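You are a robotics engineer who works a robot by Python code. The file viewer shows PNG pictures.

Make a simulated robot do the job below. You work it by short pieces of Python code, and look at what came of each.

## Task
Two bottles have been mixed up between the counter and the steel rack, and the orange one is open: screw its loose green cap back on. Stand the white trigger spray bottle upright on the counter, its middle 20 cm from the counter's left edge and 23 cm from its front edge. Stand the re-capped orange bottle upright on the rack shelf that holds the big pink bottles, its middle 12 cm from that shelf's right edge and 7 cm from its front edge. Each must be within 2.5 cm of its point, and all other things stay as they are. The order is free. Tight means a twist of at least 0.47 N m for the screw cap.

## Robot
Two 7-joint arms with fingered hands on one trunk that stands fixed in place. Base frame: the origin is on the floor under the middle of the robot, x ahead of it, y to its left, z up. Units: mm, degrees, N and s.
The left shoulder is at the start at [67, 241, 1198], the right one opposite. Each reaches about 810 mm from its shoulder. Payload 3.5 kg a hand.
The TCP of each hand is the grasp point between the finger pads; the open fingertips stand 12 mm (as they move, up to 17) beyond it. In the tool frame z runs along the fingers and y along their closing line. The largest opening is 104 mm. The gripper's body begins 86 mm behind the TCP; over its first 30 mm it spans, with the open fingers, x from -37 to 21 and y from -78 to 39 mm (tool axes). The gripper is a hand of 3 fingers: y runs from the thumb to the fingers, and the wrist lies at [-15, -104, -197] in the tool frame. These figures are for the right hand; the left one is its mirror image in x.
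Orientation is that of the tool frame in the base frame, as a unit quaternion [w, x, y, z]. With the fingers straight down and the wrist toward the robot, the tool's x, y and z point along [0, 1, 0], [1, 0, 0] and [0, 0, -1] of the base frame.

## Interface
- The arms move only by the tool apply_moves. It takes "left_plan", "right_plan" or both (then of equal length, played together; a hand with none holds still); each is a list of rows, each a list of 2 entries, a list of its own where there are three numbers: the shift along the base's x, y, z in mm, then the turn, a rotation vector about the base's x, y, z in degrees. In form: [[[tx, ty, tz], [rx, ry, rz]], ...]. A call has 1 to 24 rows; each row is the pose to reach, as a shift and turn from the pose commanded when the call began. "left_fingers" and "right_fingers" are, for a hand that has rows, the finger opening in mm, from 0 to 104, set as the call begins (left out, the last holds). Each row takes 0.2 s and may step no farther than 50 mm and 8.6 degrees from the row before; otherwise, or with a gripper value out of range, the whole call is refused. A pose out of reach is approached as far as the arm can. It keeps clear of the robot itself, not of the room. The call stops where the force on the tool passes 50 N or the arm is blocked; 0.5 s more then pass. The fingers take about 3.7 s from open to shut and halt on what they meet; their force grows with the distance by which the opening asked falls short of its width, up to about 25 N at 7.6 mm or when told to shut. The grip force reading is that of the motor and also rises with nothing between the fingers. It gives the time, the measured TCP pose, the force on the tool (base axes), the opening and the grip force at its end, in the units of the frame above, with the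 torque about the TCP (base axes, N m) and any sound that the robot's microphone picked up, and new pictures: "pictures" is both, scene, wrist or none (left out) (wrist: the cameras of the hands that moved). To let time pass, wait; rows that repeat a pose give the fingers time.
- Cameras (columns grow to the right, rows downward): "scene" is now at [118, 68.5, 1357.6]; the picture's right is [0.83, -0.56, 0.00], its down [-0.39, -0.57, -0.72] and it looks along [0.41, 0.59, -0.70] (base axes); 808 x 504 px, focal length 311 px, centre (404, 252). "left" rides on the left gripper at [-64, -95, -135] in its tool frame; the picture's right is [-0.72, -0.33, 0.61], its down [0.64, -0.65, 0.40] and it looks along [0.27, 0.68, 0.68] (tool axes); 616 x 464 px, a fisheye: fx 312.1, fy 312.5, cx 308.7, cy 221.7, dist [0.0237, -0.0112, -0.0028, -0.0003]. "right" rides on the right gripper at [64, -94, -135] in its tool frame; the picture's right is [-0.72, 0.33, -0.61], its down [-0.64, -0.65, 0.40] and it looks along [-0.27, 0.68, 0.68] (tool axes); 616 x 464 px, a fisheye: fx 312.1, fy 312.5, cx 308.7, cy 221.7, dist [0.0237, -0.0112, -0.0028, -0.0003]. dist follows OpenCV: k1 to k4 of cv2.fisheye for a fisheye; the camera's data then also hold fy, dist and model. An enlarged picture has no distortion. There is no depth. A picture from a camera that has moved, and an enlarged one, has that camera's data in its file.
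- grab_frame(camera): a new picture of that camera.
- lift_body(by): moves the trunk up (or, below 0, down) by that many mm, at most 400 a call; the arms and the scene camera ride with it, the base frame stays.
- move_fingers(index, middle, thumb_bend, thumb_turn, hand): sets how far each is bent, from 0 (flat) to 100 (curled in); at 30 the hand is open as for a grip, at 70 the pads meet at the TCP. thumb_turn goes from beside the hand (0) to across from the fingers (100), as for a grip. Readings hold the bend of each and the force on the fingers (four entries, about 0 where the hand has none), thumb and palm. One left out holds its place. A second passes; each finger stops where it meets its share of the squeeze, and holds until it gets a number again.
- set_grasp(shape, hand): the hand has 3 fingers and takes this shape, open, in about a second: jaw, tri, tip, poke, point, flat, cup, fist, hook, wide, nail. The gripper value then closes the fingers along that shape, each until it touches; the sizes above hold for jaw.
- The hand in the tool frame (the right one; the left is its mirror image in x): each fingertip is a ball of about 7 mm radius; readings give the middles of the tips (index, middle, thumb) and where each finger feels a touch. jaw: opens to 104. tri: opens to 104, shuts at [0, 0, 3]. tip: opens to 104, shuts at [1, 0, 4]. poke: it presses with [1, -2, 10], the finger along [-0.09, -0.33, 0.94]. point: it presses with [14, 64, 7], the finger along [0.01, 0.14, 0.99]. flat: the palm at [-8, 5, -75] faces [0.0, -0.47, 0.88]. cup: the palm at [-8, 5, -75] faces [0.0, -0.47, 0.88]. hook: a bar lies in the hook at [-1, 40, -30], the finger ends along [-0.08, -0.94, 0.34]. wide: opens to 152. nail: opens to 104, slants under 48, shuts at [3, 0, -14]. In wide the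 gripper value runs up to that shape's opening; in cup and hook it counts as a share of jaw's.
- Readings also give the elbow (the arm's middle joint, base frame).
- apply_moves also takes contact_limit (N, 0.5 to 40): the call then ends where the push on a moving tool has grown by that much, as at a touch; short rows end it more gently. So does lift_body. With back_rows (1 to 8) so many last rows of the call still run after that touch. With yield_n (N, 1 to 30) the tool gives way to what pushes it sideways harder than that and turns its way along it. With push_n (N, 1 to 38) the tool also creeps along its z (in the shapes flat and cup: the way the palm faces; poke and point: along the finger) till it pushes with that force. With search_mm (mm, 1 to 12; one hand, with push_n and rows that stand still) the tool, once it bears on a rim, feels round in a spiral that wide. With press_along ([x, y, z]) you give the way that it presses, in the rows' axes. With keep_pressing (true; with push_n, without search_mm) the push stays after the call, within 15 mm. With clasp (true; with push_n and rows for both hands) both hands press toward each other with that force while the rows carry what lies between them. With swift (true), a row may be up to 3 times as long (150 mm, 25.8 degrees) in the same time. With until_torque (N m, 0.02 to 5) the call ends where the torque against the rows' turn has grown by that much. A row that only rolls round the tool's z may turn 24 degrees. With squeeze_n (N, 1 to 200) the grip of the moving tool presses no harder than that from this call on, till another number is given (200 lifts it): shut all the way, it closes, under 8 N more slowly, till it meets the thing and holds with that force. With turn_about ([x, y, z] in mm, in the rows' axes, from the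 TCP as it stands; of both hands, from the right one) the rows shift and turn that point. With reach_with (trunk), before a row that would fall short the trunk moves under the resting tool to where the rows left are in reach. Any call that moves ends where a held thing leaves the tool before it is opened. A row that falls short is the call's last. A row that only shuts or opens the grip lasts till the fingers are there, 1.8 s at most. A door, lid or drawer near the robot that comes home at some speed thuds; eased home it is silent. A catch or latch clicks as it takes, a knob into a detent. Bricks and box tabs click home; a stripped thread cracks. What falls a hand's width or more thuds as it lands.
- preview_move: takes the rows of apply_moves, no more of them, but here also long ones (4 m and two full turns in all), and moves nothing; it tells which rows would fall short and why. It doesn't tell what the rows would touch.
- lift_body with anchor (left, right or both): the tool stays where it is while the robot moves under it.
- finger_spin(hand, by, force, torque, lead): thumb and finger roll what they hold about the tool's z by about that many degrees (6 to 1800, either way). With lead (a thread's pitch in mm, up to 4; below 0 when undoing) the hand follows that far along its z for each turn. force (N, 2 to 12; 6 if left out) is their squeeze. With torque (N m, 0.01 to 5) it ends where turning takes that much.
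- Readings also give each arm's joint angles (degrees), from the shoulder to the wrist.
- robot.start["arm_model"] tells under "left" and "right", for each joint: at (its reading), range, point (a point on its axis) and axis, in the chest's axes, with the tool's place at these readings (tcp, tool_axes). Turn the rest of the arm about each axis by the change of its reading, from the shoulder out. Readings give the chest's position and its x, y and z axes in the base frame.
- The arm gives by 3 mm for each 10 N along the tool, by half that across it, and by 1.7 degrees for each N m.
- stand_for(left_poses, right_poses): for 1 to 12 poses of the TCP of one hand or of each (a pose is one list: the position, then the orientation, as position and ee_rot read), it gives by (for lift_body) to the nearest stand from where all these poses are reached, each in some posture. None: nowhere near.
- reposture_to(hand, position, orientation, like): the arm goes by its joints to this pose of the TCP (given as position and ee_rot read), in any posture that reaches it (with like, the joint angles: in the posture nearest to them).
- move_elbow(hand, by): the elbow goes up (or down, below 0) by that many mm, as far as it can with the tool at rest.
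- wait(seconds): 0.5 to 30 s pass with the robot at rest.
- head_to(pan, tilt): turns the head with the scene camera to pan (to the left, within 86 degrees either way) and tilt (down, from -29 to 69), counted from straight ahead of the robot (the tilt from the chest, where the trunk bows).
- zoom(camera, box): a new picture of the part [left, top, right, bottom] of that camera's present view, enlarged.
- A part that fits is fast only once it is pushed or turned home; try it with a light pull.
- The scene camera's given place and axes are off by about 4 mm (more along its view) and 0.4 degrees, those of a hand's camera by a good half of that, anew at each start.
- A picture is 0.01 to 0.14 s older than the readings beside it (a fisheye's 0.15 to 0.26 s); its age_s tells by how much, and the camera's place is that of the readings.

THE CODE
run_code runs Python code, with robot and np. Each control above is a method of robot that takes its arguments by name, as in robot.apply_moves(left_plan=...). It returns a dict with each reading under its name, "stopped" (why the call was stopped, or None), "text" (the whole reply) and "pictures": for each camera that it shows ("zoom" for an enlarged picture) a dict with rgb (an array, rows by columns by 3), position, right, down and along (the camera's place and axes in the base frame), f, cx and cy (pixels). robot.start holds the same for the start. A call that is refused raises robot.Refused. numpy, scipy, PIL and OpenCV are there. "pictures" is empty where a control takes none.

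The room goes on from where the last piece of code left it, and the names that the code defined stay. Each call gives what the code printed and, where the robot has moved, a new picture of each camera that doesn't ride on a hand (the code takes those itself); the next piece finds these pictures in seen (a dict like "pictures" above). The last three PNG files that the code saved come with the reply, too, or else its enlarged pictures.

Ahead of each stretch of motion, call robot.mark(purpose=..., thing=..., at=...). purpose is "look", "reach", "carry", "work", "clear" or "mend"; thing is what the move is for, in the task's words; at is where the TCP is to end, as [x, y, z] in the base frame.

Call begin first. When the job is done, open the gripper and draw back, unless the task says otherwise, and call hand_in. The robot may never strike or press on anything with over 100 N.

Request:
begin()

```text
The code runs in /workdir/runs/start0.
time_s: 0.0
left_position: [336.1, 456.9, 1312.5]
left_ee_rot: [0.0, 0.707, 0.707, 0.0]
left_wrist_force: [-0.3, -1.0, 0.2]
left_torque: [0.04, 0.06, -0.02]
left_finger_gap: 103.4
left_finger_force: 0.0
left_shape: jaw
left_bend: [30.0, 30.0, 30.0, 97.0]
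left_finger forces: [0.0, 0.0, 0.1, 0.0, 0.0, 0.1]
left_fingertips: [[-6.1, 58.0, 2.6], [10.9, 59.7, 4.9], [0.2, -58.5, 2.0]]
left_joint angles: [23.2, 104.6, 38.0, 98.7, 106.2, -103.2, 17.9]
left_elbow: [64.1, 527.5, 1293.1]
right_position: [404.7, 68.5, 1351.9]
right_ee_rot: [0.0, 0.707, 0.707, -0.001]
right_wrist_force: [-1.1, 0.9, 0.4]
right_torque: [0.01, -0.03, 0.0]
right_finger_gap: 103.5
right_finger_force: 0.0
right_shape: jaw
right_bend: [30.0, 30.0, 30.0, 97.0]
right_finger forces: [0.1, 0.0, 0.0, 0.1, 0.0, 0.0]
right_fingertips: [[6.7, 58.2, 2.3], [-10.6, 59.4, 4.4], [-0.4, -58.9, 2.3]]
right_joint angles: [141.3, -4.7, -70.2, 67.8, -90.9, 110.3, -106.5]
right_elbow: [279.5, -192.5, 1409.2]
trunk travel left (down, up): [-294.0, 460.0]
chest position: [48.6, -0.8, 1200.2]
chest axes: [[0.9913, 0.0004, -0.1319], [-0.0004, 1.0, 0.0], [0.1319, 0.0001, 0.9913]]
head pan, tilt: [55.6, 44.1]
at 0 s; pictures: scene
```

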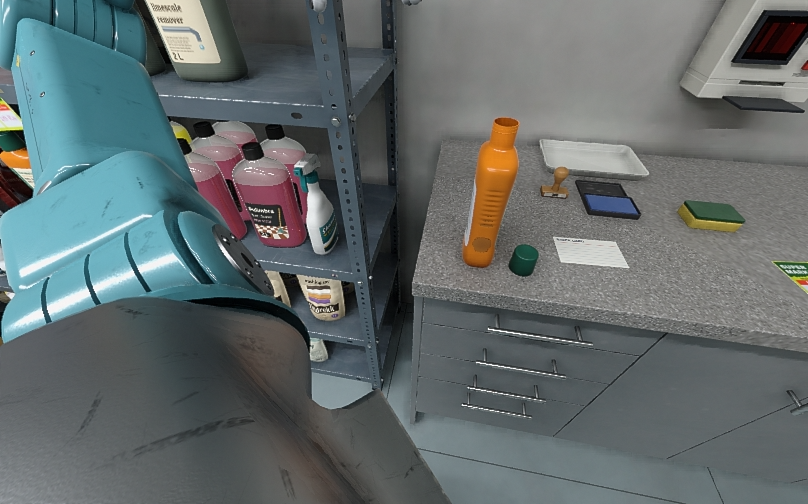

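```python
import json
from PIL import Image
s=robot.start
for k,v in s.items():
    if k not in('pictures','text'): print(k,v)
print({k:(v if k!='rgb' else v.shape) for k,v in s['pictures']['scene'].items()})
def save(p,name,sc=1):
    im=Image.fromarray(np.asarray(p['rgb']).astype(np.uint8))
    if sc!=1: im=im.resize((int(im.width*sc),int(im.height*sc)),Image.LANCZOS)
    im.save(name)
L=robot.grab_frame(camera='left');R=robot.grab_frame(camera='right')
print(L.keys())
S0=s['pictures']['scene']
L0=L['pictures']['left'];R0=R['pictures']['right']
save(S0,'s0.png',2);save(L0,'l0.png',1.5);save(R0,'r0.png',1.5)
print({k:(v if k!='rgb' else v.shape) for k,v in L0.items()})
```

```text
stopped None
time_s 0.0
left_position [336.1, 456.9, 1312.5]
left_ee_rot [0.0, 0.707, 0.707, 0.0]
left_wrist_force [-0.3, -1.0, 0.2]
left_torque [0.04, 0.06, -0.02]
left_finger_gap 103.4
left_finger_force 0.0
left_shape jaw
left_bend [30.0, 30.0, 30.0, 97.0]
left_finger forces [0.0, 0.0, 0.1, 0.0, 0.0, 0.1]
left_fingertips [[-6.1, 58.0, 2.6], [10.9, 59.7, 4.9], [0.2, -58.5, 2.0]]
left_joint angles [23.2, 104.6, 38.0, 98.7, 106.2, -103.2, 17.9]
left_elbow [64.1, 527.5, 1293.1]
right_position [404.7, 68.5, 1351.9]
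right_ee_rot [0.0, 0.707, 0.707, -0.001]
right_wrist_force [-1.1, 0.9, 0.4]
right_torque [0.01, -0.03, 0.0]
right_finger_gap 103.5
right_finger_force 0.0
right_shape jaw
right_bend [30.0, 30.0, 30.0, 97.0]
right_finger forces [0.1, 0.0, 0.0, 0.1, 0.0, 0.0]
right_fingertips [[6.7, 58.2, 2.3], [-10.6, 59.4, 4.4], [-0.4, -58.9, 2.3]]
right_joint angles [141.3, -4.7, -70.2, 67.8, -90.9, 110.3, -106.5]
right_elbow [279.5, -192.5, 1409.2]
trunk travel left (down, up) [-294.0, 460.0]
chest position [48.6, -0.8, 1200.2]
chest axes [[0.9913, 0.0004, -0.1319], [-0.0004, 1.0, 0.0], [0.1319, 0.0001, 0.9913]]
head pan, tilt [55.6, 44.1]
arm_model {'left': {'at': [23.2, 104.57, 37.98, 98.67, 106.25, -103.23, 17.88], 'range': [[-66.0, 170.0], [-23.0, 147.0], [-147.0, 147.0], [2.0, 144.0], [-164.0, 164.0], [-115.0, 115.0], [-172.0, 172.0]], 'point': [[20.0, 173.5, 0.0], [20.0, 240.5, 0.0], [11.0, 328.1, 20.9], [4.2, 528.0, 94.4], [48.0, 528.2, 177.1], [142.5, 471.6, 331.1], [181.1, 471.6, 291.9]], 'axis': [[0.0, -1.0, 0.0], [0.9191, 0.0, 0.394], [0.0991, -0.9679, -0.2311], [0.8662, 0.1982, -0.4587], [-0.4991, 0.2988, -0.8134], [-0.2192, -0.9517, -0.2152], [-0.7019, 0.0006, 0.7123]], 'slides': [False, False, False, False, False, False, False], 'tcp': [272.0, 456.4, 149.3], 'tool_axes': [[0.0006, 1.0, -0.0003], [0.9913, -0.0005, 0.1319], [0.1319, -0.0004, -0.9913]]}, 'right': {'at': [141.27, -4.72, -70.2, 67.83, -90.94, 110.31, -106.46], 'range': [[-66.0, 170.0], [-23.0, 147.0], [-147.0, 147.0], [2.0, 144.0], [-164.0, 164.0], [-115.0, 115.0], [-172.0, 172.0]], 'point': [[20.0, -173.5, 0.0], [20.0, -240.5, 0.0], [76.4, -233.1, 70.3], [199.1, -188.8, 238.8], [214.2, -116.6, 296.5], [203.9, 53.7, 378.6], [242.5, 53.7, 339.4]], 'axis': [[0.0, -1.0, 0.0], [0.7801, 0.0, -0.6256], [0.6235, 0.0823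, 0.7775], [-0.7166, -0.3376, 0.6104], [-0.0543, 0.8994, 0.4337], [-0.6836, 0.2831, -0.6728], [0.7015, 0.0, -0.7127]], 'slides': [False, False, False, False, False, False, False], 'tcp': [333.3, 68.8, 196.8], 'tool_axes': [[-0.0003, 1.0, -0.0002], [0.9913, 0.0003, 0.1313], [0.1313, -0.0002, -0.9913]]}}
{'position': array([ 118. ,   68.5, 1357.6]), 'right': array([ 0.8255, -0.5643,  0.    ]), 'down': array([-0.3927, -0.5745, -0.7181]), 'along': array([ 0.4053,  0.5929, -0.6959]), 'f': 311.0, 'cx': 404.0, 'cy': 252.0, 'age_s': 0.03, 'rgb': (504, 808, 3)}
dict_keys(['stopped', 'text', 'taken', 'pictures'])
{'position': array([ 242.1,  392.3, 1448.6]), 'right': array([-0.3241, -0.72  , -0.6136]), 'down': array([-0.6535,  0.6394, -0.4052]), 'along': array([ 0.684 ,  0.2696, -0.6778]), 'f': 312.1, 'cx': 308.7, 'cy': 221.7, 'fy': 312.5, 'dist': array([ 0.0237, -0.0112, -0.0028, -0.0003]), 'model': 'fisheye', 'age_s': 0.206, 'rgb': (464, 616, 3)}
at 0 s; pictures: s0.png, l0.png, r0.png
```

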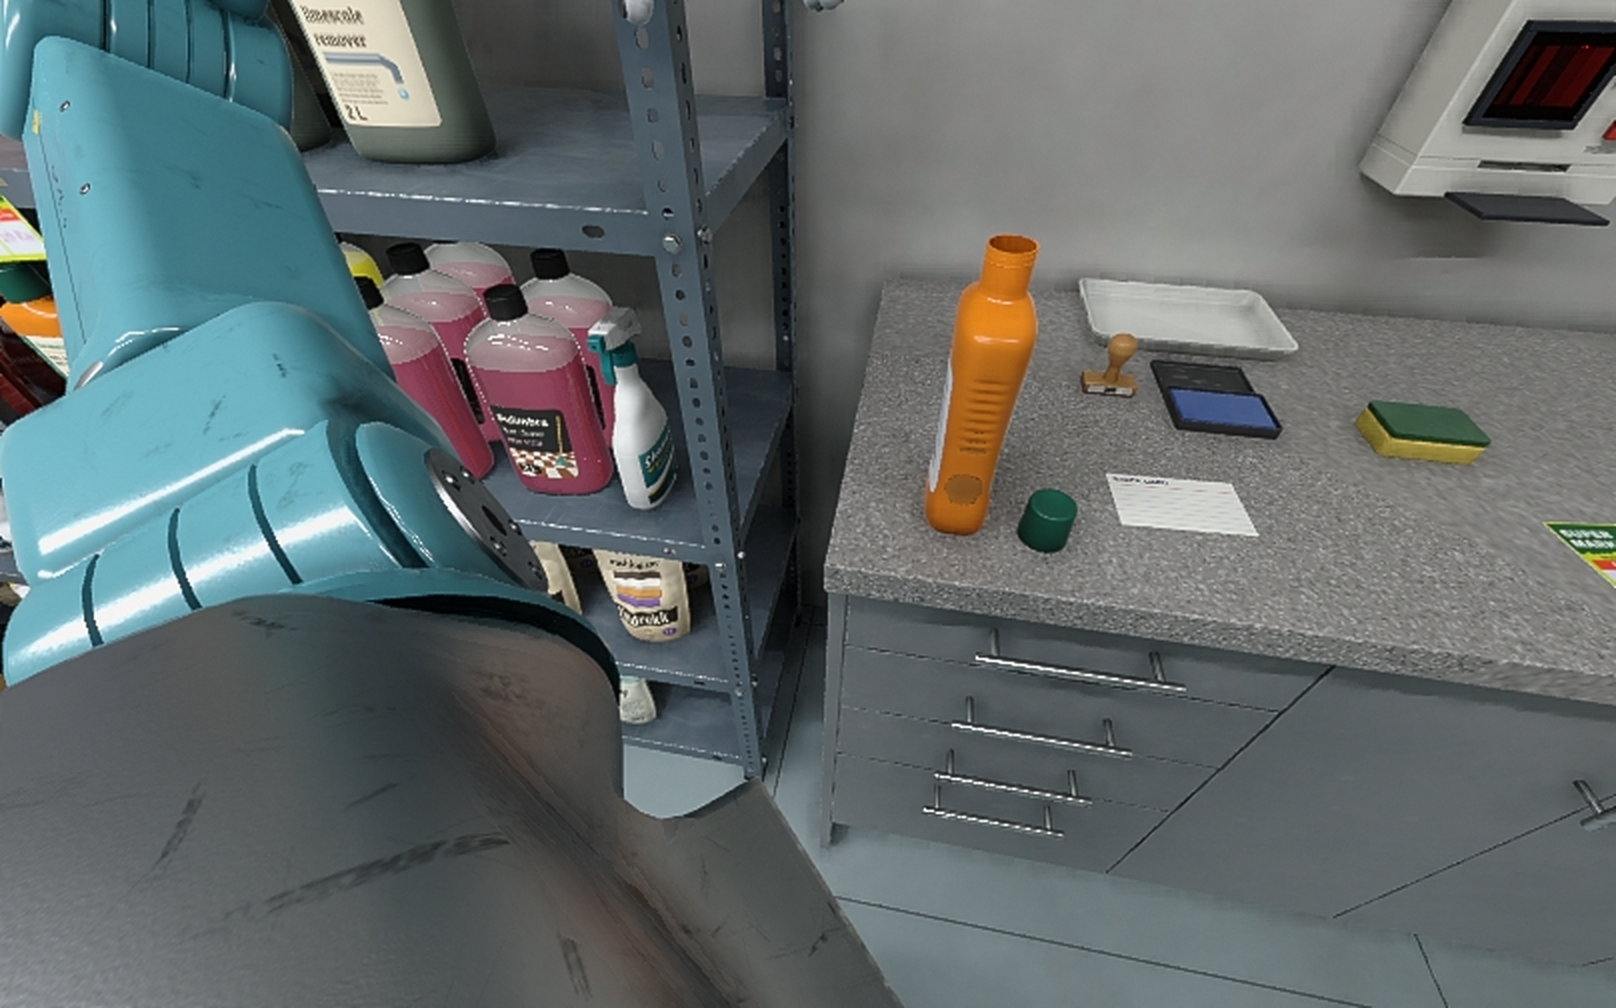

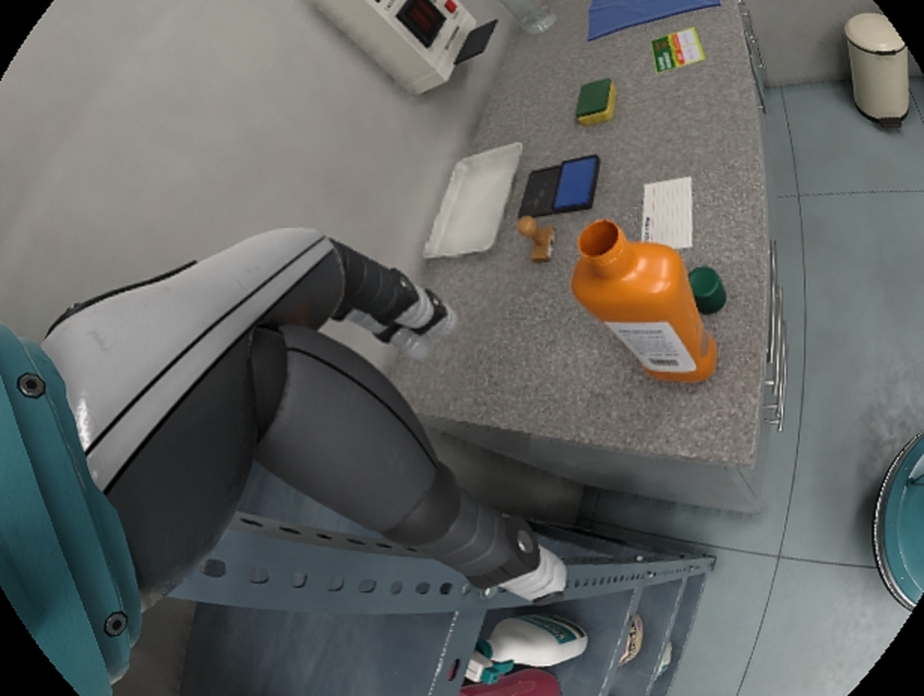

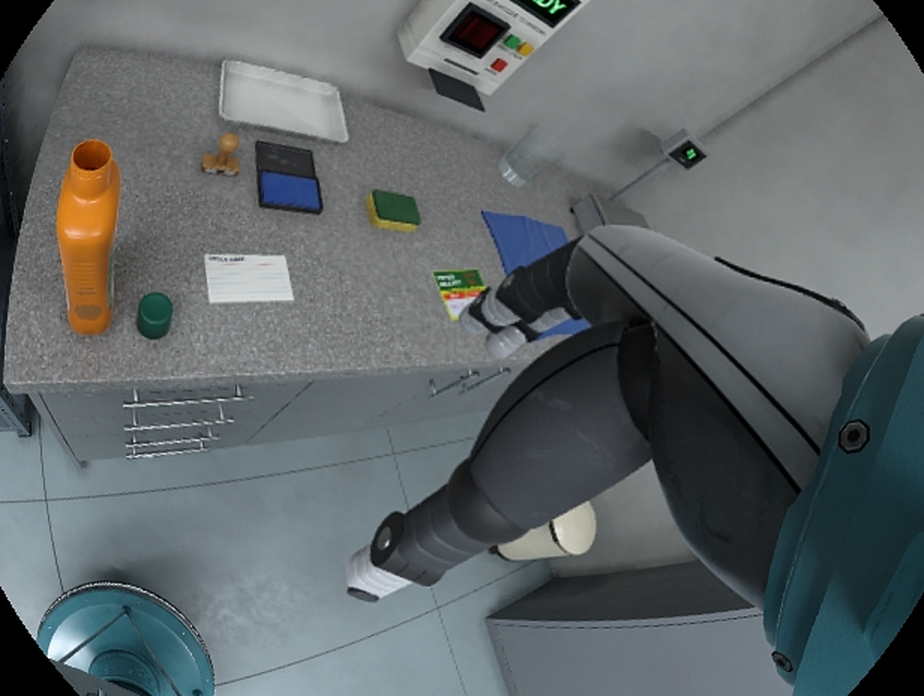

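```python
import cv2
from scipy.spatial.transform import Rotation as Rot, Slerp
from PIL import ImageDraw
np.set_printoptions(precision=1,suppress=True,linewidth=160)
def ray(p,u,v):
    fx=p['f'];fy=p.get('fy',fx)
    x=(u-p['cx'])/fx;y=(v-p['cy'])/fy
    if p.get('model')=='fisheye':
        k=p['dist'];td=np.hypot(x,y);t=td
        for _ in range(20): t=td/(1+k[0]*t**2+k[1]*t**4+k[2]*t**6+k[3]*t**8)
        s_=np.sin(t)/td if td>1e-9 else 1
        d=np.array([x*s_,y*s_,np.cos(t)])
    else: d=np.array([x,y,1.])
    d=d[0]*np.array(p['right'])+d[1]*np.array(p['down'])+d[2]*np.array(p['along'])
    return np.array(p['position'],float),d/np.linalg.norm(d)
def proj(p,P):
    q=np.array(P,float)-np.array(p['position'])
    x,y,z=q@np.array(p['right']),q@np.array(p['down']),q@np.array(p['along'])
    fx=p['f'];fy=p.get('fy',fx)
    if p.get('model')=='fisheye':
        k=p['dist'];r=np.hypot(x,y);t=np.arctan2(r,z);td=t*(1+k[0]*t**2+k[1]*t**4+k[2]*t**6+k[3]*t**8)
        return np.stack([p['cx']+fx*td*x/r,p['cy']+fy*td*y/r],-1)
    return np.stack([p['cx']+fx*x/z,p['cy']+fy*y/z],-1)
def tri(*obs):
    A=np.zeros((3,3));b=np.zeros(3);rs=[ray(*o) for o in obs]
    for o,d in rs:
        M=np.eye(3)-np.outer(d,d);A+=M;b+=M@o
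    P=np.linalg.solve(A,b)
    return P,np.array([np.linalg.norm(np.cross(P-o,d)) for o,d in rs])
def onz(p,u,v,z):
    o,d=ray(p,u,v);return o+d*(z-o[2])/d[2]
def zoom(cam,box,name=None):
    r=robot.zoom(camera=cam,box=list(box));p=r['pictures']['zoom']
    if name: save(p,name)
    return p
print('neck',tri((S0,1013/2,245/2),(L0,599/1.5,238/1.5),(R0,92/1.5,155/1.5)))
print('cap top',tri((S0,1053/2,505/2),(R0,155/1.5,306/1.5)))
print('corner',tri((S0,826/2,566/2),(L0,754/1.5,465/1.5),(R0,4/1.5,385/1.5)))
print('card',tri((S0,1258/2,535/2),(L0,692/1.5,177/1.5),(R0,294/1.5,300/1.5)))
print('card',tri((S0,1106/2,474/2),(R0,205/1.5,254/1.5)))
print('backcorner',tri((S0,885/2,281/2),(R0,79/1.5,47/1.5)))
Z1=zoom('scene',(420,100,620,300),'z1.png')
Z2=zoom('scene',(220,120,420,320),'z2.png')
Z3=zoom('left',(360,130,520,290),'z3.png')
print({k:(v if k!='rgb' else v.shape) for k,v in Z1.items()})
print({k:(v if k!='rgb' else v.shape) for k,v in Z3.items()})
```

```text
neck (array([ 495.1,  362.2, 1177.6]), array([3.3, 1.6, 1.9]))
cap top (array([535.8, 284.9, 957.6]), array([4.3, 4.3]))
corner (array([342. , 372.6, 911.7]), array([3.5, 2.4, 1.7]))
card (array([704.7, 165.6, 917.3]), array([4.7, 2. , 2.8]))
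card (array([660.2, 303.6, 919.5]), array([3.2, 3.2]))
backcorner (array([787.6, 820.7, 904.7]), array([0.6, 0.6]))
{'position': array([ 118. ,   68.5, 1357.6]), 'right': array([ 0.8, -0.6,  0. ]), 'down': array([-0.4, -0.6, -0.7]), 'along': array([ 0.4,  0.6, -0.7]), 'f': 783.8, 'cx': 111.7, 'cy': 383.0, 'age_s': 0.03, 'rgb': (504, 808, 3)}
{'position': array([ 242.1,  392.3, 1448.6]), 'right': array([-0.3, -0.7, -0.6]), 'down': array([-0.7,  0.6, -0.4]), 'along': array([ 0.7,  0.3, -0.7]), 'f': 937.3, 'cx': -155.5, 'cy': 352.6, 'age_s': 0.206, 'rgb': (616, 616, 3)}
at 0 s; pictures: z1.png, z2.png, z3.png
```

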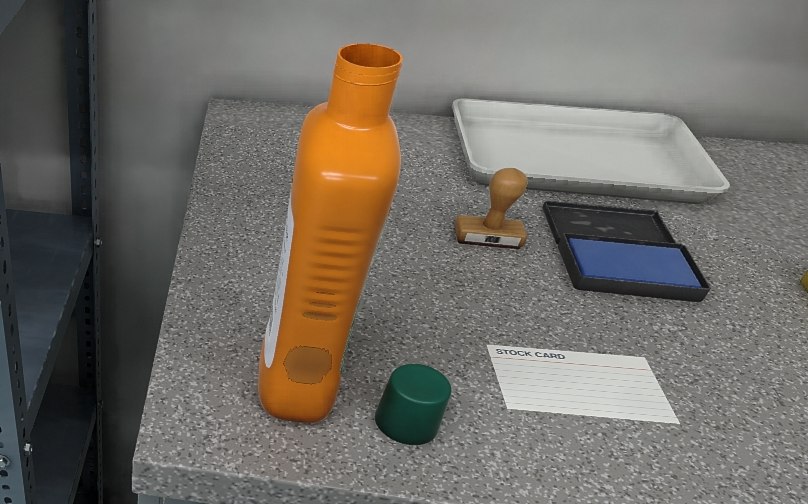

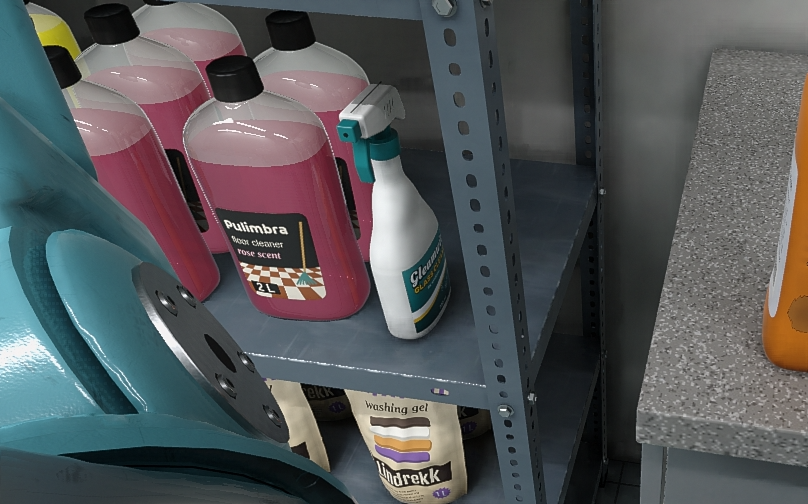

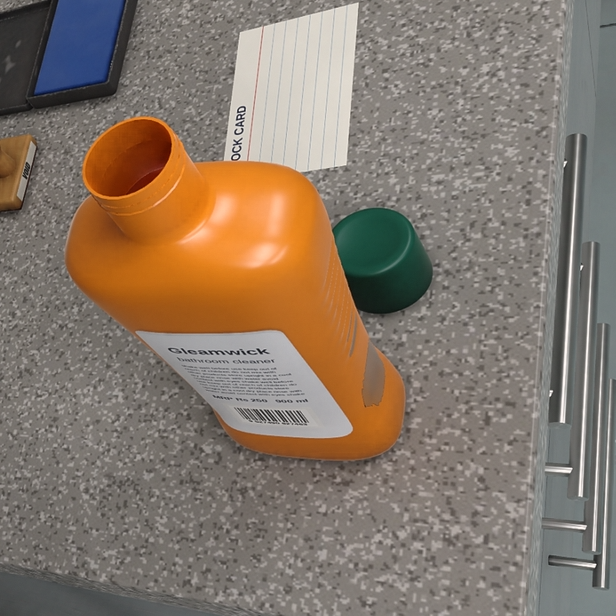

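```python
ZR1=zoom('right',(10,80,170,240),'a.png')
ZL2=zoom('left',(280,330,480,463),'b.png')
ZS3=zoom('scene',(270,140,370,270),'c.png')
```

```text
at 0 s; pictures: a.png, b.png, c.png
```

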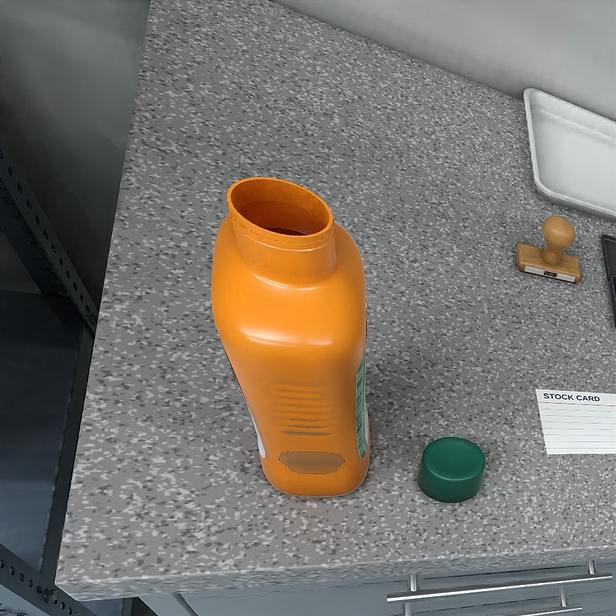

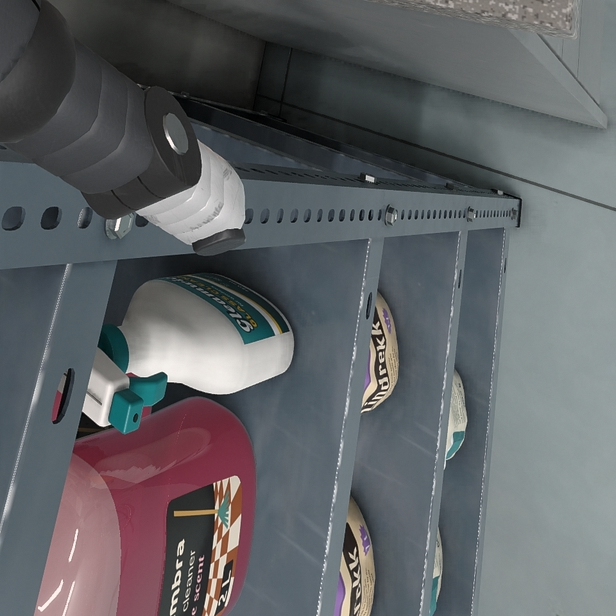

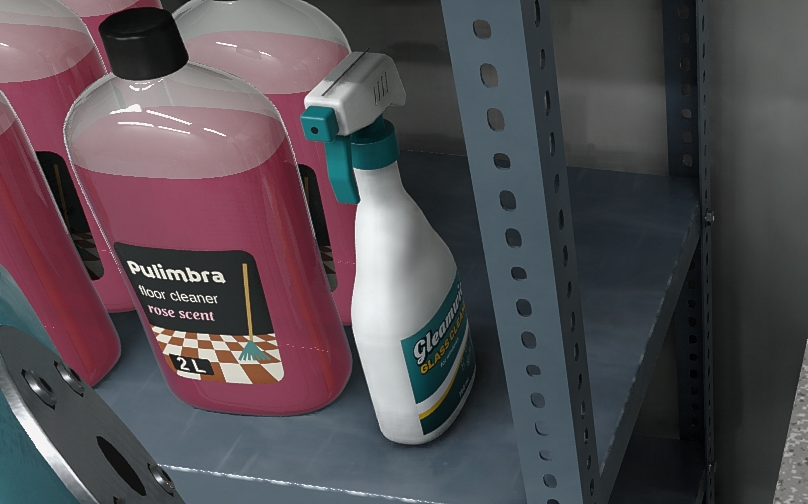

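```python
tiles={'scene':[], 'left':[], 'right':[]}
for box in [(400,180,560,320),(400,100,560,240),(520,180,680,330),(520,110,680,240),(640,150,807,330)]:
    tiles['scene'].append(zoom('scene',box))
for box in [(400,200,530,330),(400,90,530,220),(290,90,420,220),(300,180,430,310),(360,0,500,130)]:
    tiles['left'].append(zoom('left',box))
for box in [(0,140,130,270),(90,140,220,270),(20,20,150,150),(120,30,250,160),(200,100,340,250)]:
    tiles['right'].append(zoom('right',box))
A_=np.array([1,-1,0])/2**.5;B_=np.array([1,1,0])/2**.5
def ab(P): P=np.array(P);return np.array([P@A_,P@B_,P[2]])
def xyz(a,b,z): return a*A_+b*B_+np.array([0,0,z])
def ortho(p,z,a0,a1,b0,b1,res=1.):
    aa,bb=np.meshgrid(np.arange(a0,a1,res),np.arange(b1,b0,-res))
    P=aa[...,None]*A_+bb[...,None]*B_+np.array([0,0,z])
    uv=proj(p,P).astype(np.float32)
    im=cv2.remap(np.asarray(p['rgb']).astype(np.uint8),uv[...,0],uv[...,1],cv2.INTER_CUBIC)
    h,w=p['rgb'].shape[:2]
    m=(uv[...,0]>2)&(uv[...,0]<w-3)&(uv[...,1]>2)&(uv[...,1]<h-3)
    return im,m
O={}
for c in tiles:
    out=None
    for t in tiles[c][::-1]:
        im,m=ortho(t,912,-80,700,450,1180)
        if out is None: out=np.zeros_like(im)
        out[m]=im[m]
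    O[c]=out;Image.fromarray(out).save(f'o_{c}.png')
```

```text
at 0 s; pictures: o_scene.png, o_left.png, o_right.png
```

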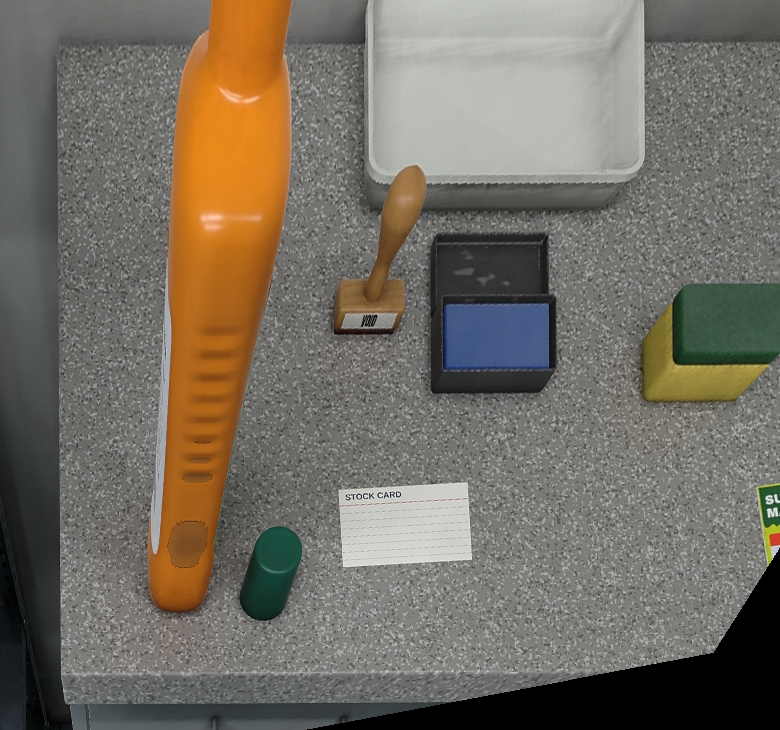

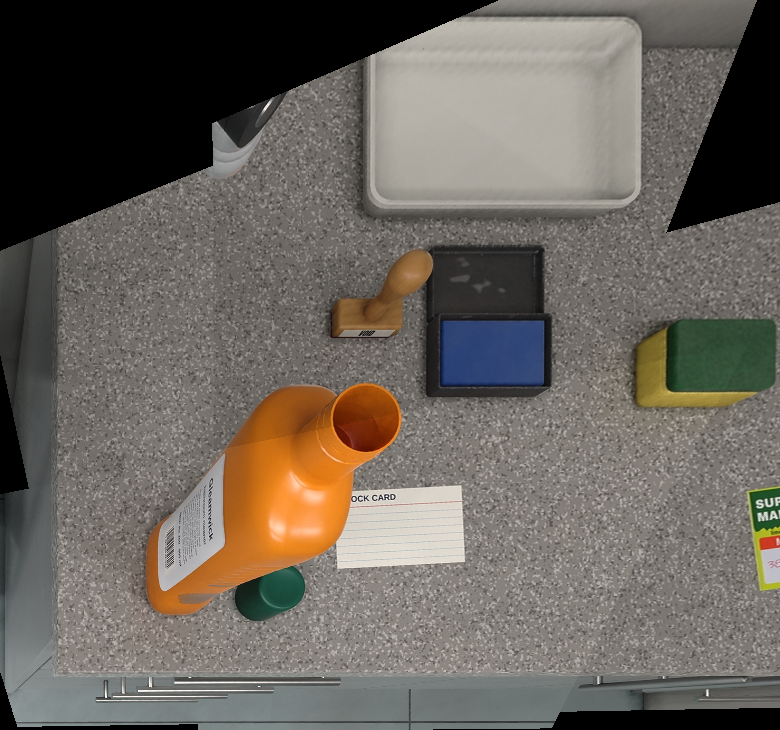

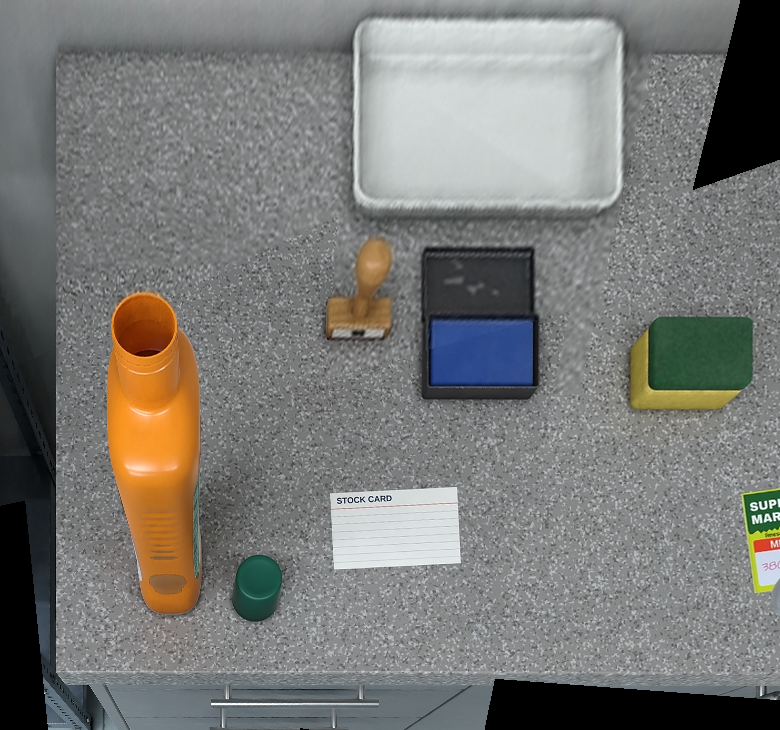

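```python
from scipy.optimize import least_squares
def g(im):
    x=cv2.cvtColor(im,cv2.COLOR_RGB2GRAY).astype(np.float32)
    return cv2.GaussianBlur(x,(0,0),0.9)-cv2.GaussianBlur(x,(0,0),5)
def match(G1,G2,u,v,h=16,sr=20):
    t=G1[v-h:v+h+1,u-h:u+h+1];s_=G2[v-h-sr:v+h+sr+1,u-h-sr:u+h+sr+1]
    if s_.shape!=(2*(h+sr)+1,)*2 or t.std()<1: return None
    r=cv2.matchTemplate(s_,t,cv2.TM_CCOEFF_NORMED);_,mx,_,(i,j)=cv2.minMaxLoc(r)
    if mx<0.6 or i in(0,2*sr) or j in (0,2*sr): return None
    dx=(r[j,i-1]-r[j,i+1])/(2*(r[j,i-1]-2*r[j,i]+r[j,i+1]));dy=(r[j-1,i]-r[j+1,i])/(2*(r[j-1,i]-2*r[j,i]+r[j+1,i]))
    return u+i-sr+dx,v+j-sr+dy
G={c:g(O[c]) for c in O}
def isgran(im,u,v,h=18):
    p=cv2.GaussianBlur(im[v-h:v+h+1,u-h:u+h+1],(0,0),3).astype(float)
    return p.reshape(-1,3).std(0).max()<9 and 80<p.mean()<165 and np.ptp(p.reshape(-1,3).mean(0))<20
base={'scene':S0,'left':L0,'right':R0}
pairs=[]
for c1,c2 in[('scene','left'),('scene','right'),('left','right')]:
    n=0
    for u in range(85,740,25):
        for v in range(75,655,25):
            if not isgran(O[c1],u,v) or not isgran(O[c2],u,v): continue
            m=match(G[c1],G[c2],u,v)
            if m is None: continue
            P1=xyz(-80+u,1180-v,912);P2=xyz(-80+m[0],1180-m[1],912)
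            d1=P1-base[c1]['position'];d2=P2-base[c2]['position']
            pairs.append((c1,d1/np.linalg.norm(d1),c2,d2/np.linalg.norm(d2)));n+=1
    print(c1,c2,n)
NS=zoom('scene',(480,105,535,145),'a.png')
NL=zoom('left',(375,135,425,185),'b.png')
NR=zoom('right',(37,80,87,130),'c.png')
print(NS['f'],NL['f'],NR['f'])
```

```text
scene left 220
scene right 248
left right 242
3919.1 2297.9 1471.5
at 0 s; pictures: a.png, b.png, c.png
```

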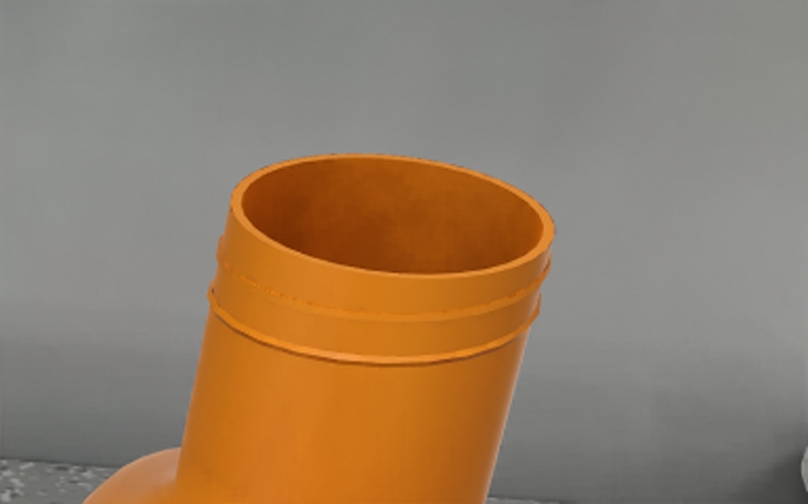

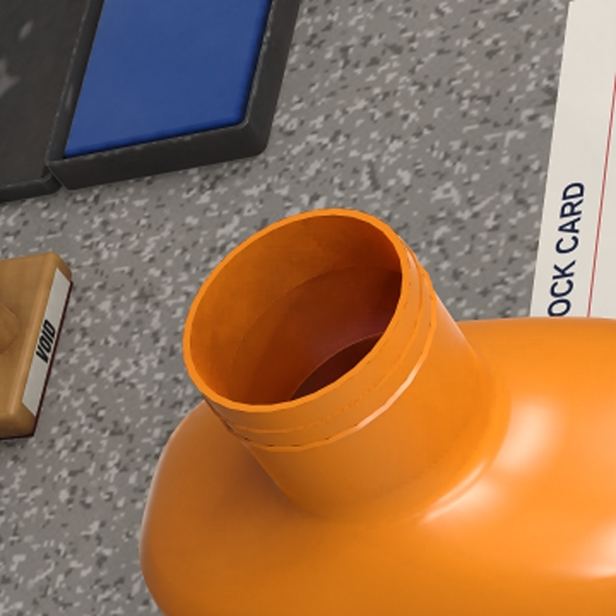

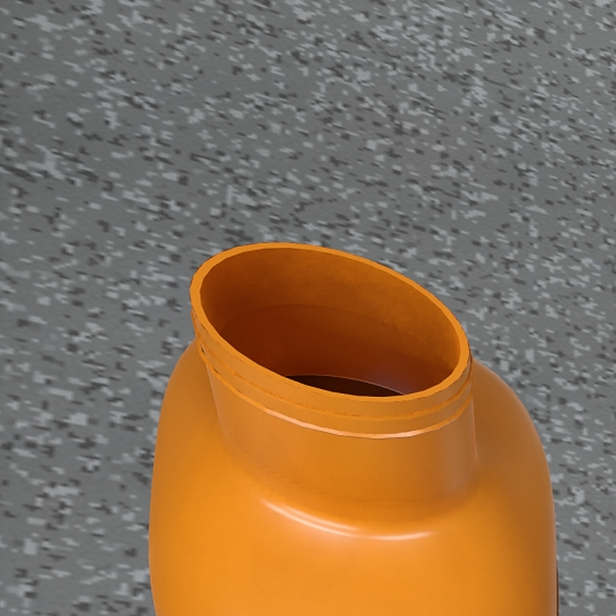

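```python
cams=['scene','left','right']
def Mcam(p):
    M=np.array([p['right'],p['down'],p['along']]).T;U,_,Vt=np.linalg.svd(M);return U@Vt
CAL={c:np.zeros(6) for c in cams}
def fix(p,c,x=None):
    x=CAL[c] if x is None else x
    M=Mcam(p);M2=M@Rot.from_rotvec(np.radians(x[:3])).as_matrix()
    q=dict(p);q['right'],q['down'],q['along']=M2.T;q['position']=np.array(p['position'])+M@x[3:]
    return q
rim={'scene':(NS,[(231,203),(250,174),(300,157),(360,153),(430,160),(500,181),(540,205),(555,232),(540,257),(500,273),(440,279),(380,277),(300,258),(250,230)]),
'left':(NL,[(183,347),(200,290),(240,243),(290,215),(335,209),(380,219),(408,255),(404,310),(372,362),(320,398),(260,412),(215,403),(190,378)]),
'right':(NR,[(190,289),(205,261),(240,246),(290,243),(350,253),(410,279),(450,312),(471,355),(455,385),(420,399),(370,402),(300,389),(240,359),(203,322)])}
def res(x,full=False):
    X={c:x[6*i:6*i+6] for i,c in enumerate(cams)};z=x[18];N=x[19:22];r=x[22]
    T={c:(Mcam(base[c])@Rot.from_rotvec(np.radians(X[c][:3])).as_matrix()@Mcam(base[c]).T,base[c]['position']+Mcam(base[c])@X[c][3:]) for c in cams}
    out=[]
    for c1,d1,c2,d2 in pairs:
        e1=T[c1][0]@d1;e2=T[c2][0]@d2
        p1=T[c1][1]+e1*(z-T[c1][1][2])/e1[2];p2=T[c2][1]+e2*(z-T[c2][1][2])/e2[2]
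        out+=list((p1-p2)[:2]/0.5)
    o2=[]
    for c in cams:
        q=fix(rim[c][0],c,X[c])
        for u,v in rim[c][1]: o2.append((np.linalg.norm((onz(q,u,v,N[2])-N)[:2])-r)/0.25)
    pr=[]
    for c in cams:
        k=1 if c=='scene' else .55
        pr+=list(X[c][:3]/(0.25*k))+list(X[c][3:]/(np.array([2.3,2.3,3.5])*k))
    if full: return np.array(out)*.5,np.array(o2)*.25,np.array(pr)
    return np.array(out+o2+pr)
x0=np.r_[np.zeros(18),912,495,362,1178,17]
sol=least_squares(res,x0,loss='soft_l1',f_scale=2)
np.set_printoptions(precision=2,suppress=True,linewidth=160)
print(sol.x[:18].reshape(3,6),sol.x[18:])
a1,a2,a3=res(sol.x,True);print(np.median(abs(a1)),a1.std(),a2.std(),a3)
print(np.sqrt(np.diag(np.linalg.inv(sol.jac.T@sol.jac))))
for i,c in enumerate(cams): CAL[c]=sol.x[6*i:6*i+6].copy()
ZC=sol.x[18];NECK=sol.x[19:22].copy();print(ab(NECK))
CS=zoom('scene',(500,238,548,282),'a.png')
CL=zoom('left',(448,170,494,216),'b.png')
CR=zoom('right',(80,187,126,233),'c.png')
```

```text
[[-0.06  0.19  0.2  -5.31 -1.64  8.95]
 [-0.1   0.33 -0.08  0.74 -0.37  0.58]
 [-0.04 -0.01 -0.25  0.95 -0.   -0.27]] [ 917.32  492.04  362.47 1176.6    17.9 ]
0.06725137107923729 0.11609421428169556 0.17703010830672875 [-0.25  0.77  0.82 -2.31 -0.71  2.56 -0.75  2.39 -0.6   0.59 -0.3   0.3  -0.28 -0.07 -1.82  0.75 -0.   -0.14]
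[0.02 0.08 0.07 1.13 1.61 1.28 0.07 0.05 0.07 1.07 1.1  1.33 0.07 0.05 0.07 1.22 0.92 1.31 3.44 1.91 1.21 2.03 0.12]
[  91.62  604.24 1176.6 ]
at 0 s; pictures: a.png, b.png, c.png
```

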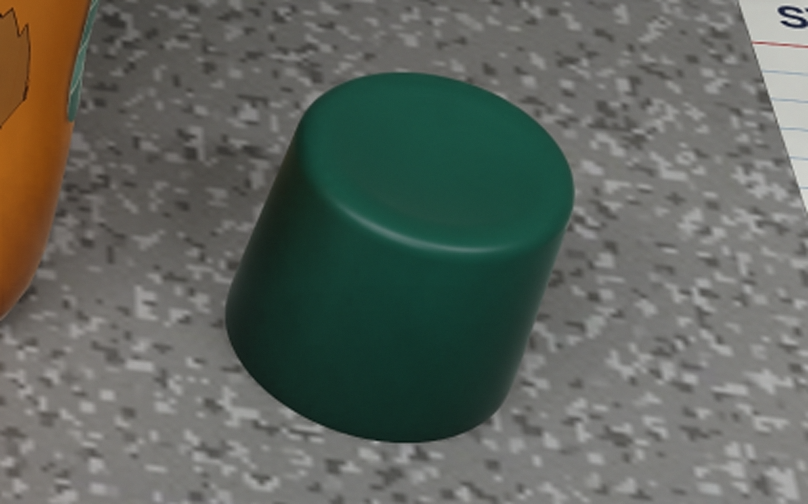

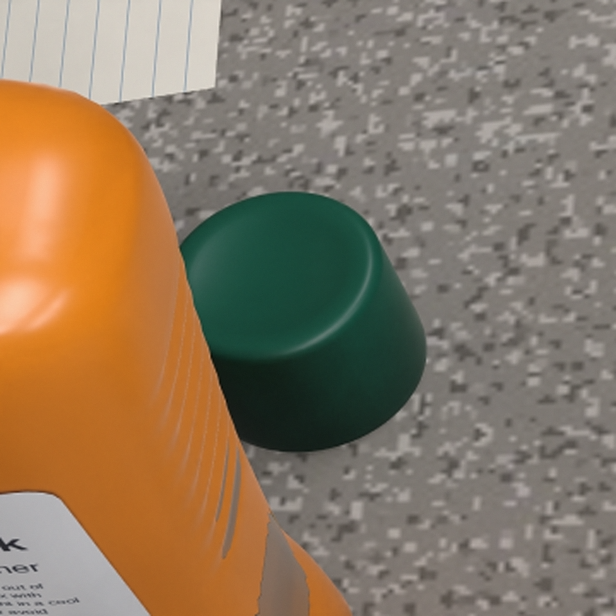

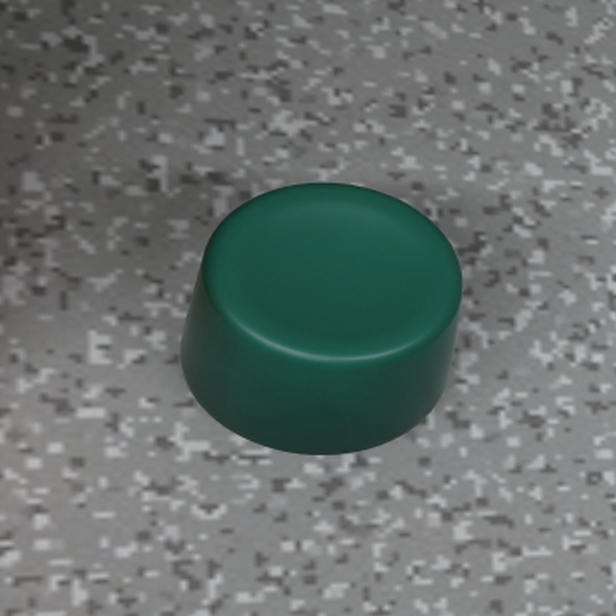

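```python
fS=lambda p:fix(p,'scene');fL=lambda p:fix(p,'left');fR=lambda p:fix(p,'right')
def circfit(obs,x0,z=None):
    def r(x):
        zz=x[2] if z is None else z
        return [np.linalg.norm(onz(p,u,v,zz)[:2]-x[:2])-x[3] for p,pts in obs for u,v in pts]+[0 if z is None else x[2]-z]
    s_=least_squares(r,x0);return s_.x,np.std(s_.fun)
bot=[(fS(CS),[(226,320),(240,365),(280,405),(340,433),(400,443),(460,435),(495,412)]),(fL(CL),[(426,362),(412,398),(370,433),(310,451),(260,448)]),(fR(CR),[(181,360),(200,404),(250,441),(320,455),(390,442),(432,411)])]
top=[(fS(CS),[(310,106),(350,80),(400,72),(460,81),(520,110),(560,150),(574,195)]),(fL(CL),[(190,236),(230,205),(290,191),(340,201),(370,226)]),(fR(CR),[(207,245),(240,206),(290,186),(330,183),(390,196),(440,232),(462,282)])]
print(circfit(bot,[540,290,917,22]),circfit(bot,[540,290,917,22],ZC),circfit(top,[540,290,955,20]))
def mos(c,z,a0,a1,b0,b1,res=1.,ts=None):
    out=None
    for t in (ts or tiles[c])[::-1]:
        im,m=ortho(fix(t,c),z,a0,a1,b0,b1,res)
        if out is None: out=np.zeros_like(im)
        out[m]=im[m]
    return out
def grid(im,a0,b1,res,step=20):
    im=Image.fromarray(im);d=ImageDraw.Draw(im,'RGBA')
    for a in range(int(np.ceil(a0/step))*step,int(a0+im.width*res),step):
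        u=(a-a0)/res;d.line([(u,0),(u,im.height)],fill=(255,255,0,70));d.text((u+2,2),str(a),fill=(255,255,0,255))
    for b in range(int(np.floor(b1/step))*step,int(b1-im.height*res),-step):
        v=(b1-b)/res;d.line([(0,v),(im.width,v)],fill=(255,255,0,70));d.text((2,v+2),str(b),fill=(255,255,0,255))
    return im
for c,n in zip(cams,'abc'): grid(mos(c,ZC,-50,400,480,800,0.4),-50,800,0.4).save(n+'.png')
# rack bolts
print('bolt shelf',[ab(x) if i==0 else x for i,x in enumerate(tri((fS(Z2),506,410),(fL(ZL2),393,215)))])
print('bolt upper',[ab(x) if i==0 else x for i,x in enumerate(tri((fS(Z2),444,6),(fL(ZL2),122,226)))])
print('slot',[ab(x) if i==0 else x for i,x in enumerate(tri((fS(Z2),439,392),(fL(ZL2),369,305)))])
print('nozzle',[ab(x) if i==0 else x for i,x in enumerate(tri((fS(ZS3),314.5,130),(fL(ZL2),135,419)))])
```

```text
(array([531.83, 284.63, 917.15,  23.26]), np.float64(0.1915385747629642)) (array([531.76, 284.6 , 917.32,  23.29]), np.float64(0.19542532103209753)) (array([531.51, 284.56, 958.54,  20.97]), np.float64(0.1620465422545075))
bolt shelf [array([-180.66,  640.4 ,  723.49]), array([0.48, 0.48])]
bolt upper [array([-183.69,  643.11, 1141.37]), array([1.5, 1.5])]
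slot [array([-254.98,  648.06,  728.41]), array([0.44, 0.44])]
nozzle [array([-309.67,  690.12, 1004.06]), array([0.48, 0.48])]
at 0 s; pictures: a.png, b.png, c.png
```

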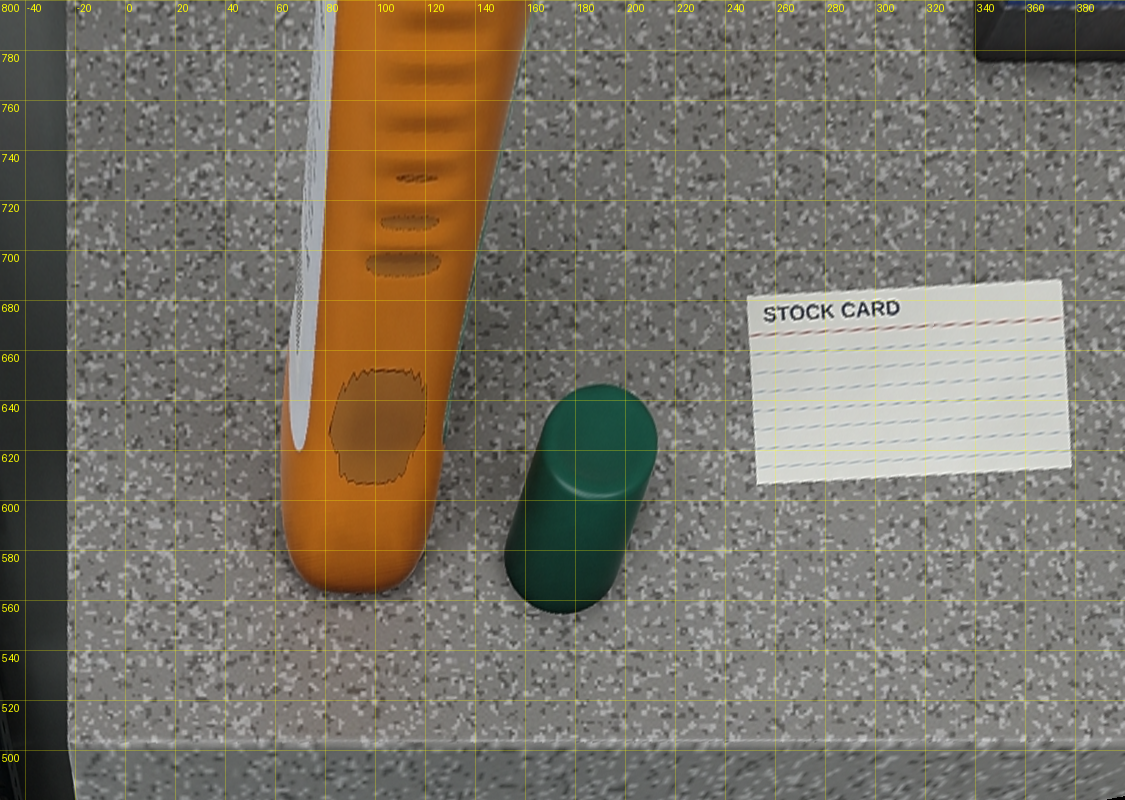

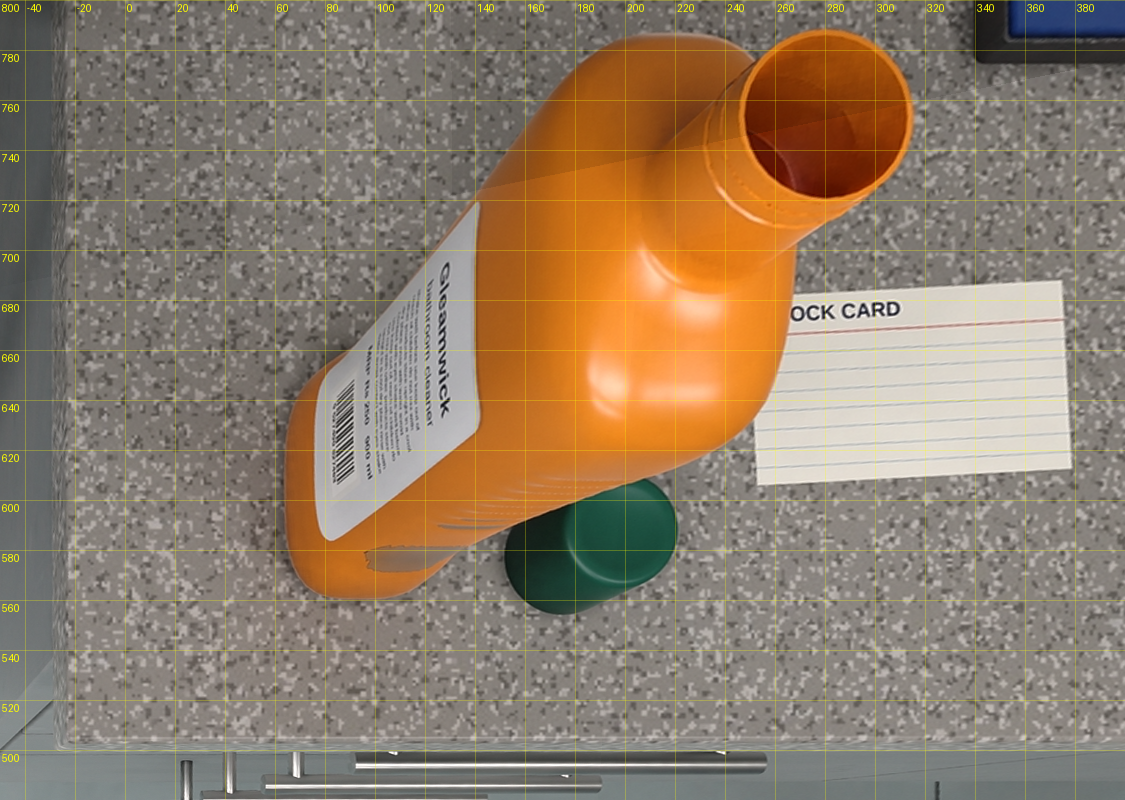

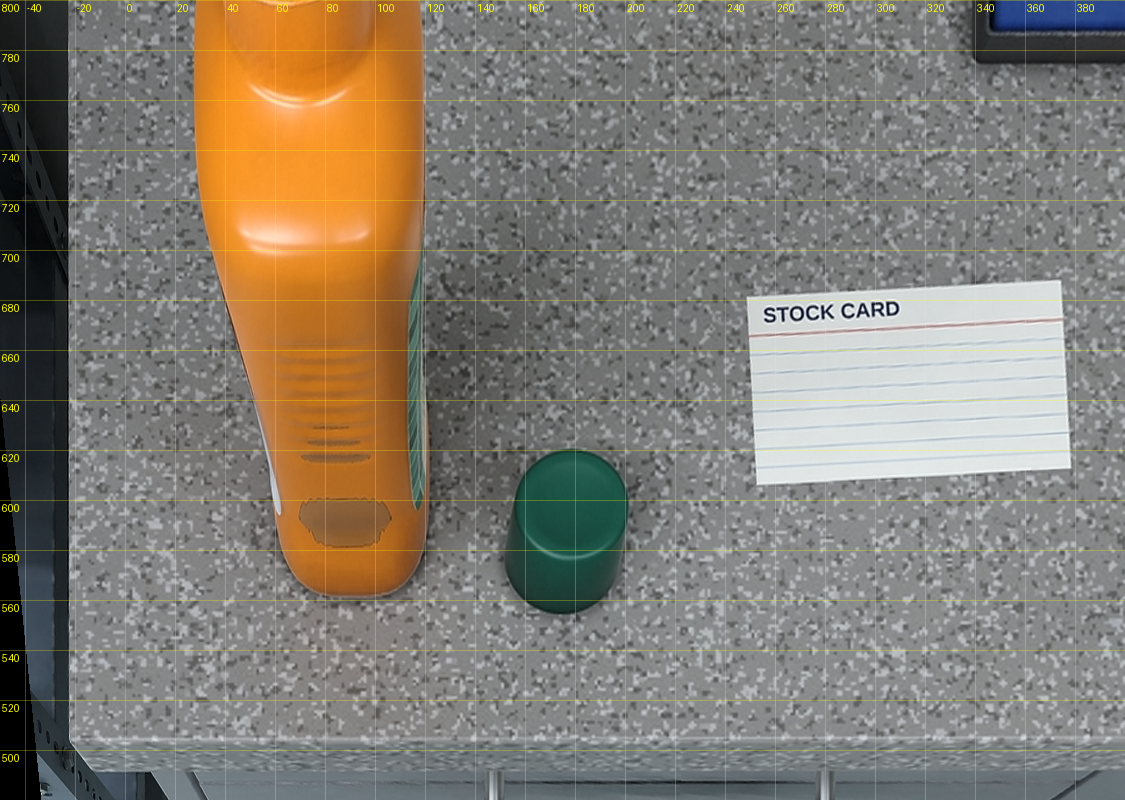

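```python
CAP=np.array([531.7,284.6,ZC])
rt={'scene':[zoom('scene',b) for b in [(250,190,400,300),(230,110,400,230),(150,100,300,240),(150,20,410,150)]],
    'left':[zoom('left',b) for b in [(300,390,420,463),(380,350,480,463),(200,330,420,463)]]}
def plane(p,Pgrid):
    uv=proj(p,Pgrid).astype(np.float32)
    im=cv2.remap(np.asarray(p['rgb']).astype(np.uint8),uv[...,0],uv[...,1],cv2.INTER_CUBIC)
    h,w=p['rgb'].shape[:2]
    m=(uv[...,0]>2)&(uv[...,0]<w-3)&(uv[...,1]>2)&(uv[...,1]<h-3)&(((Pgrid-p['position'])@p['along'])>0)
    return im,m
def front(ps,b,a0,a1,z0,z1,res):
    aa,zz=np.meshgrid(np.arange(a0,a1,res),np.arange(z1,z0,-res))
    P=aa[...,None]*A_+b*B_+zz[...,None]*np.array([0,0,1.])
    out=None
    for p in ps[::-1]:
        im,m=plane(p,P)
        if out is None: out=np.zeros_like(im)
        out[m]=im[m]
    return grid(out,a0,z1,res)
front([fS(t) for t in rt['scene']],647,-520,-120,680,1200,0.5).save('a.png')
front([fL(t) for t in rt['left']],647,-520,-120,680,1200,0.5).save('b.png')
```

```text
at 0 s; pictures: a.png, b.png
```

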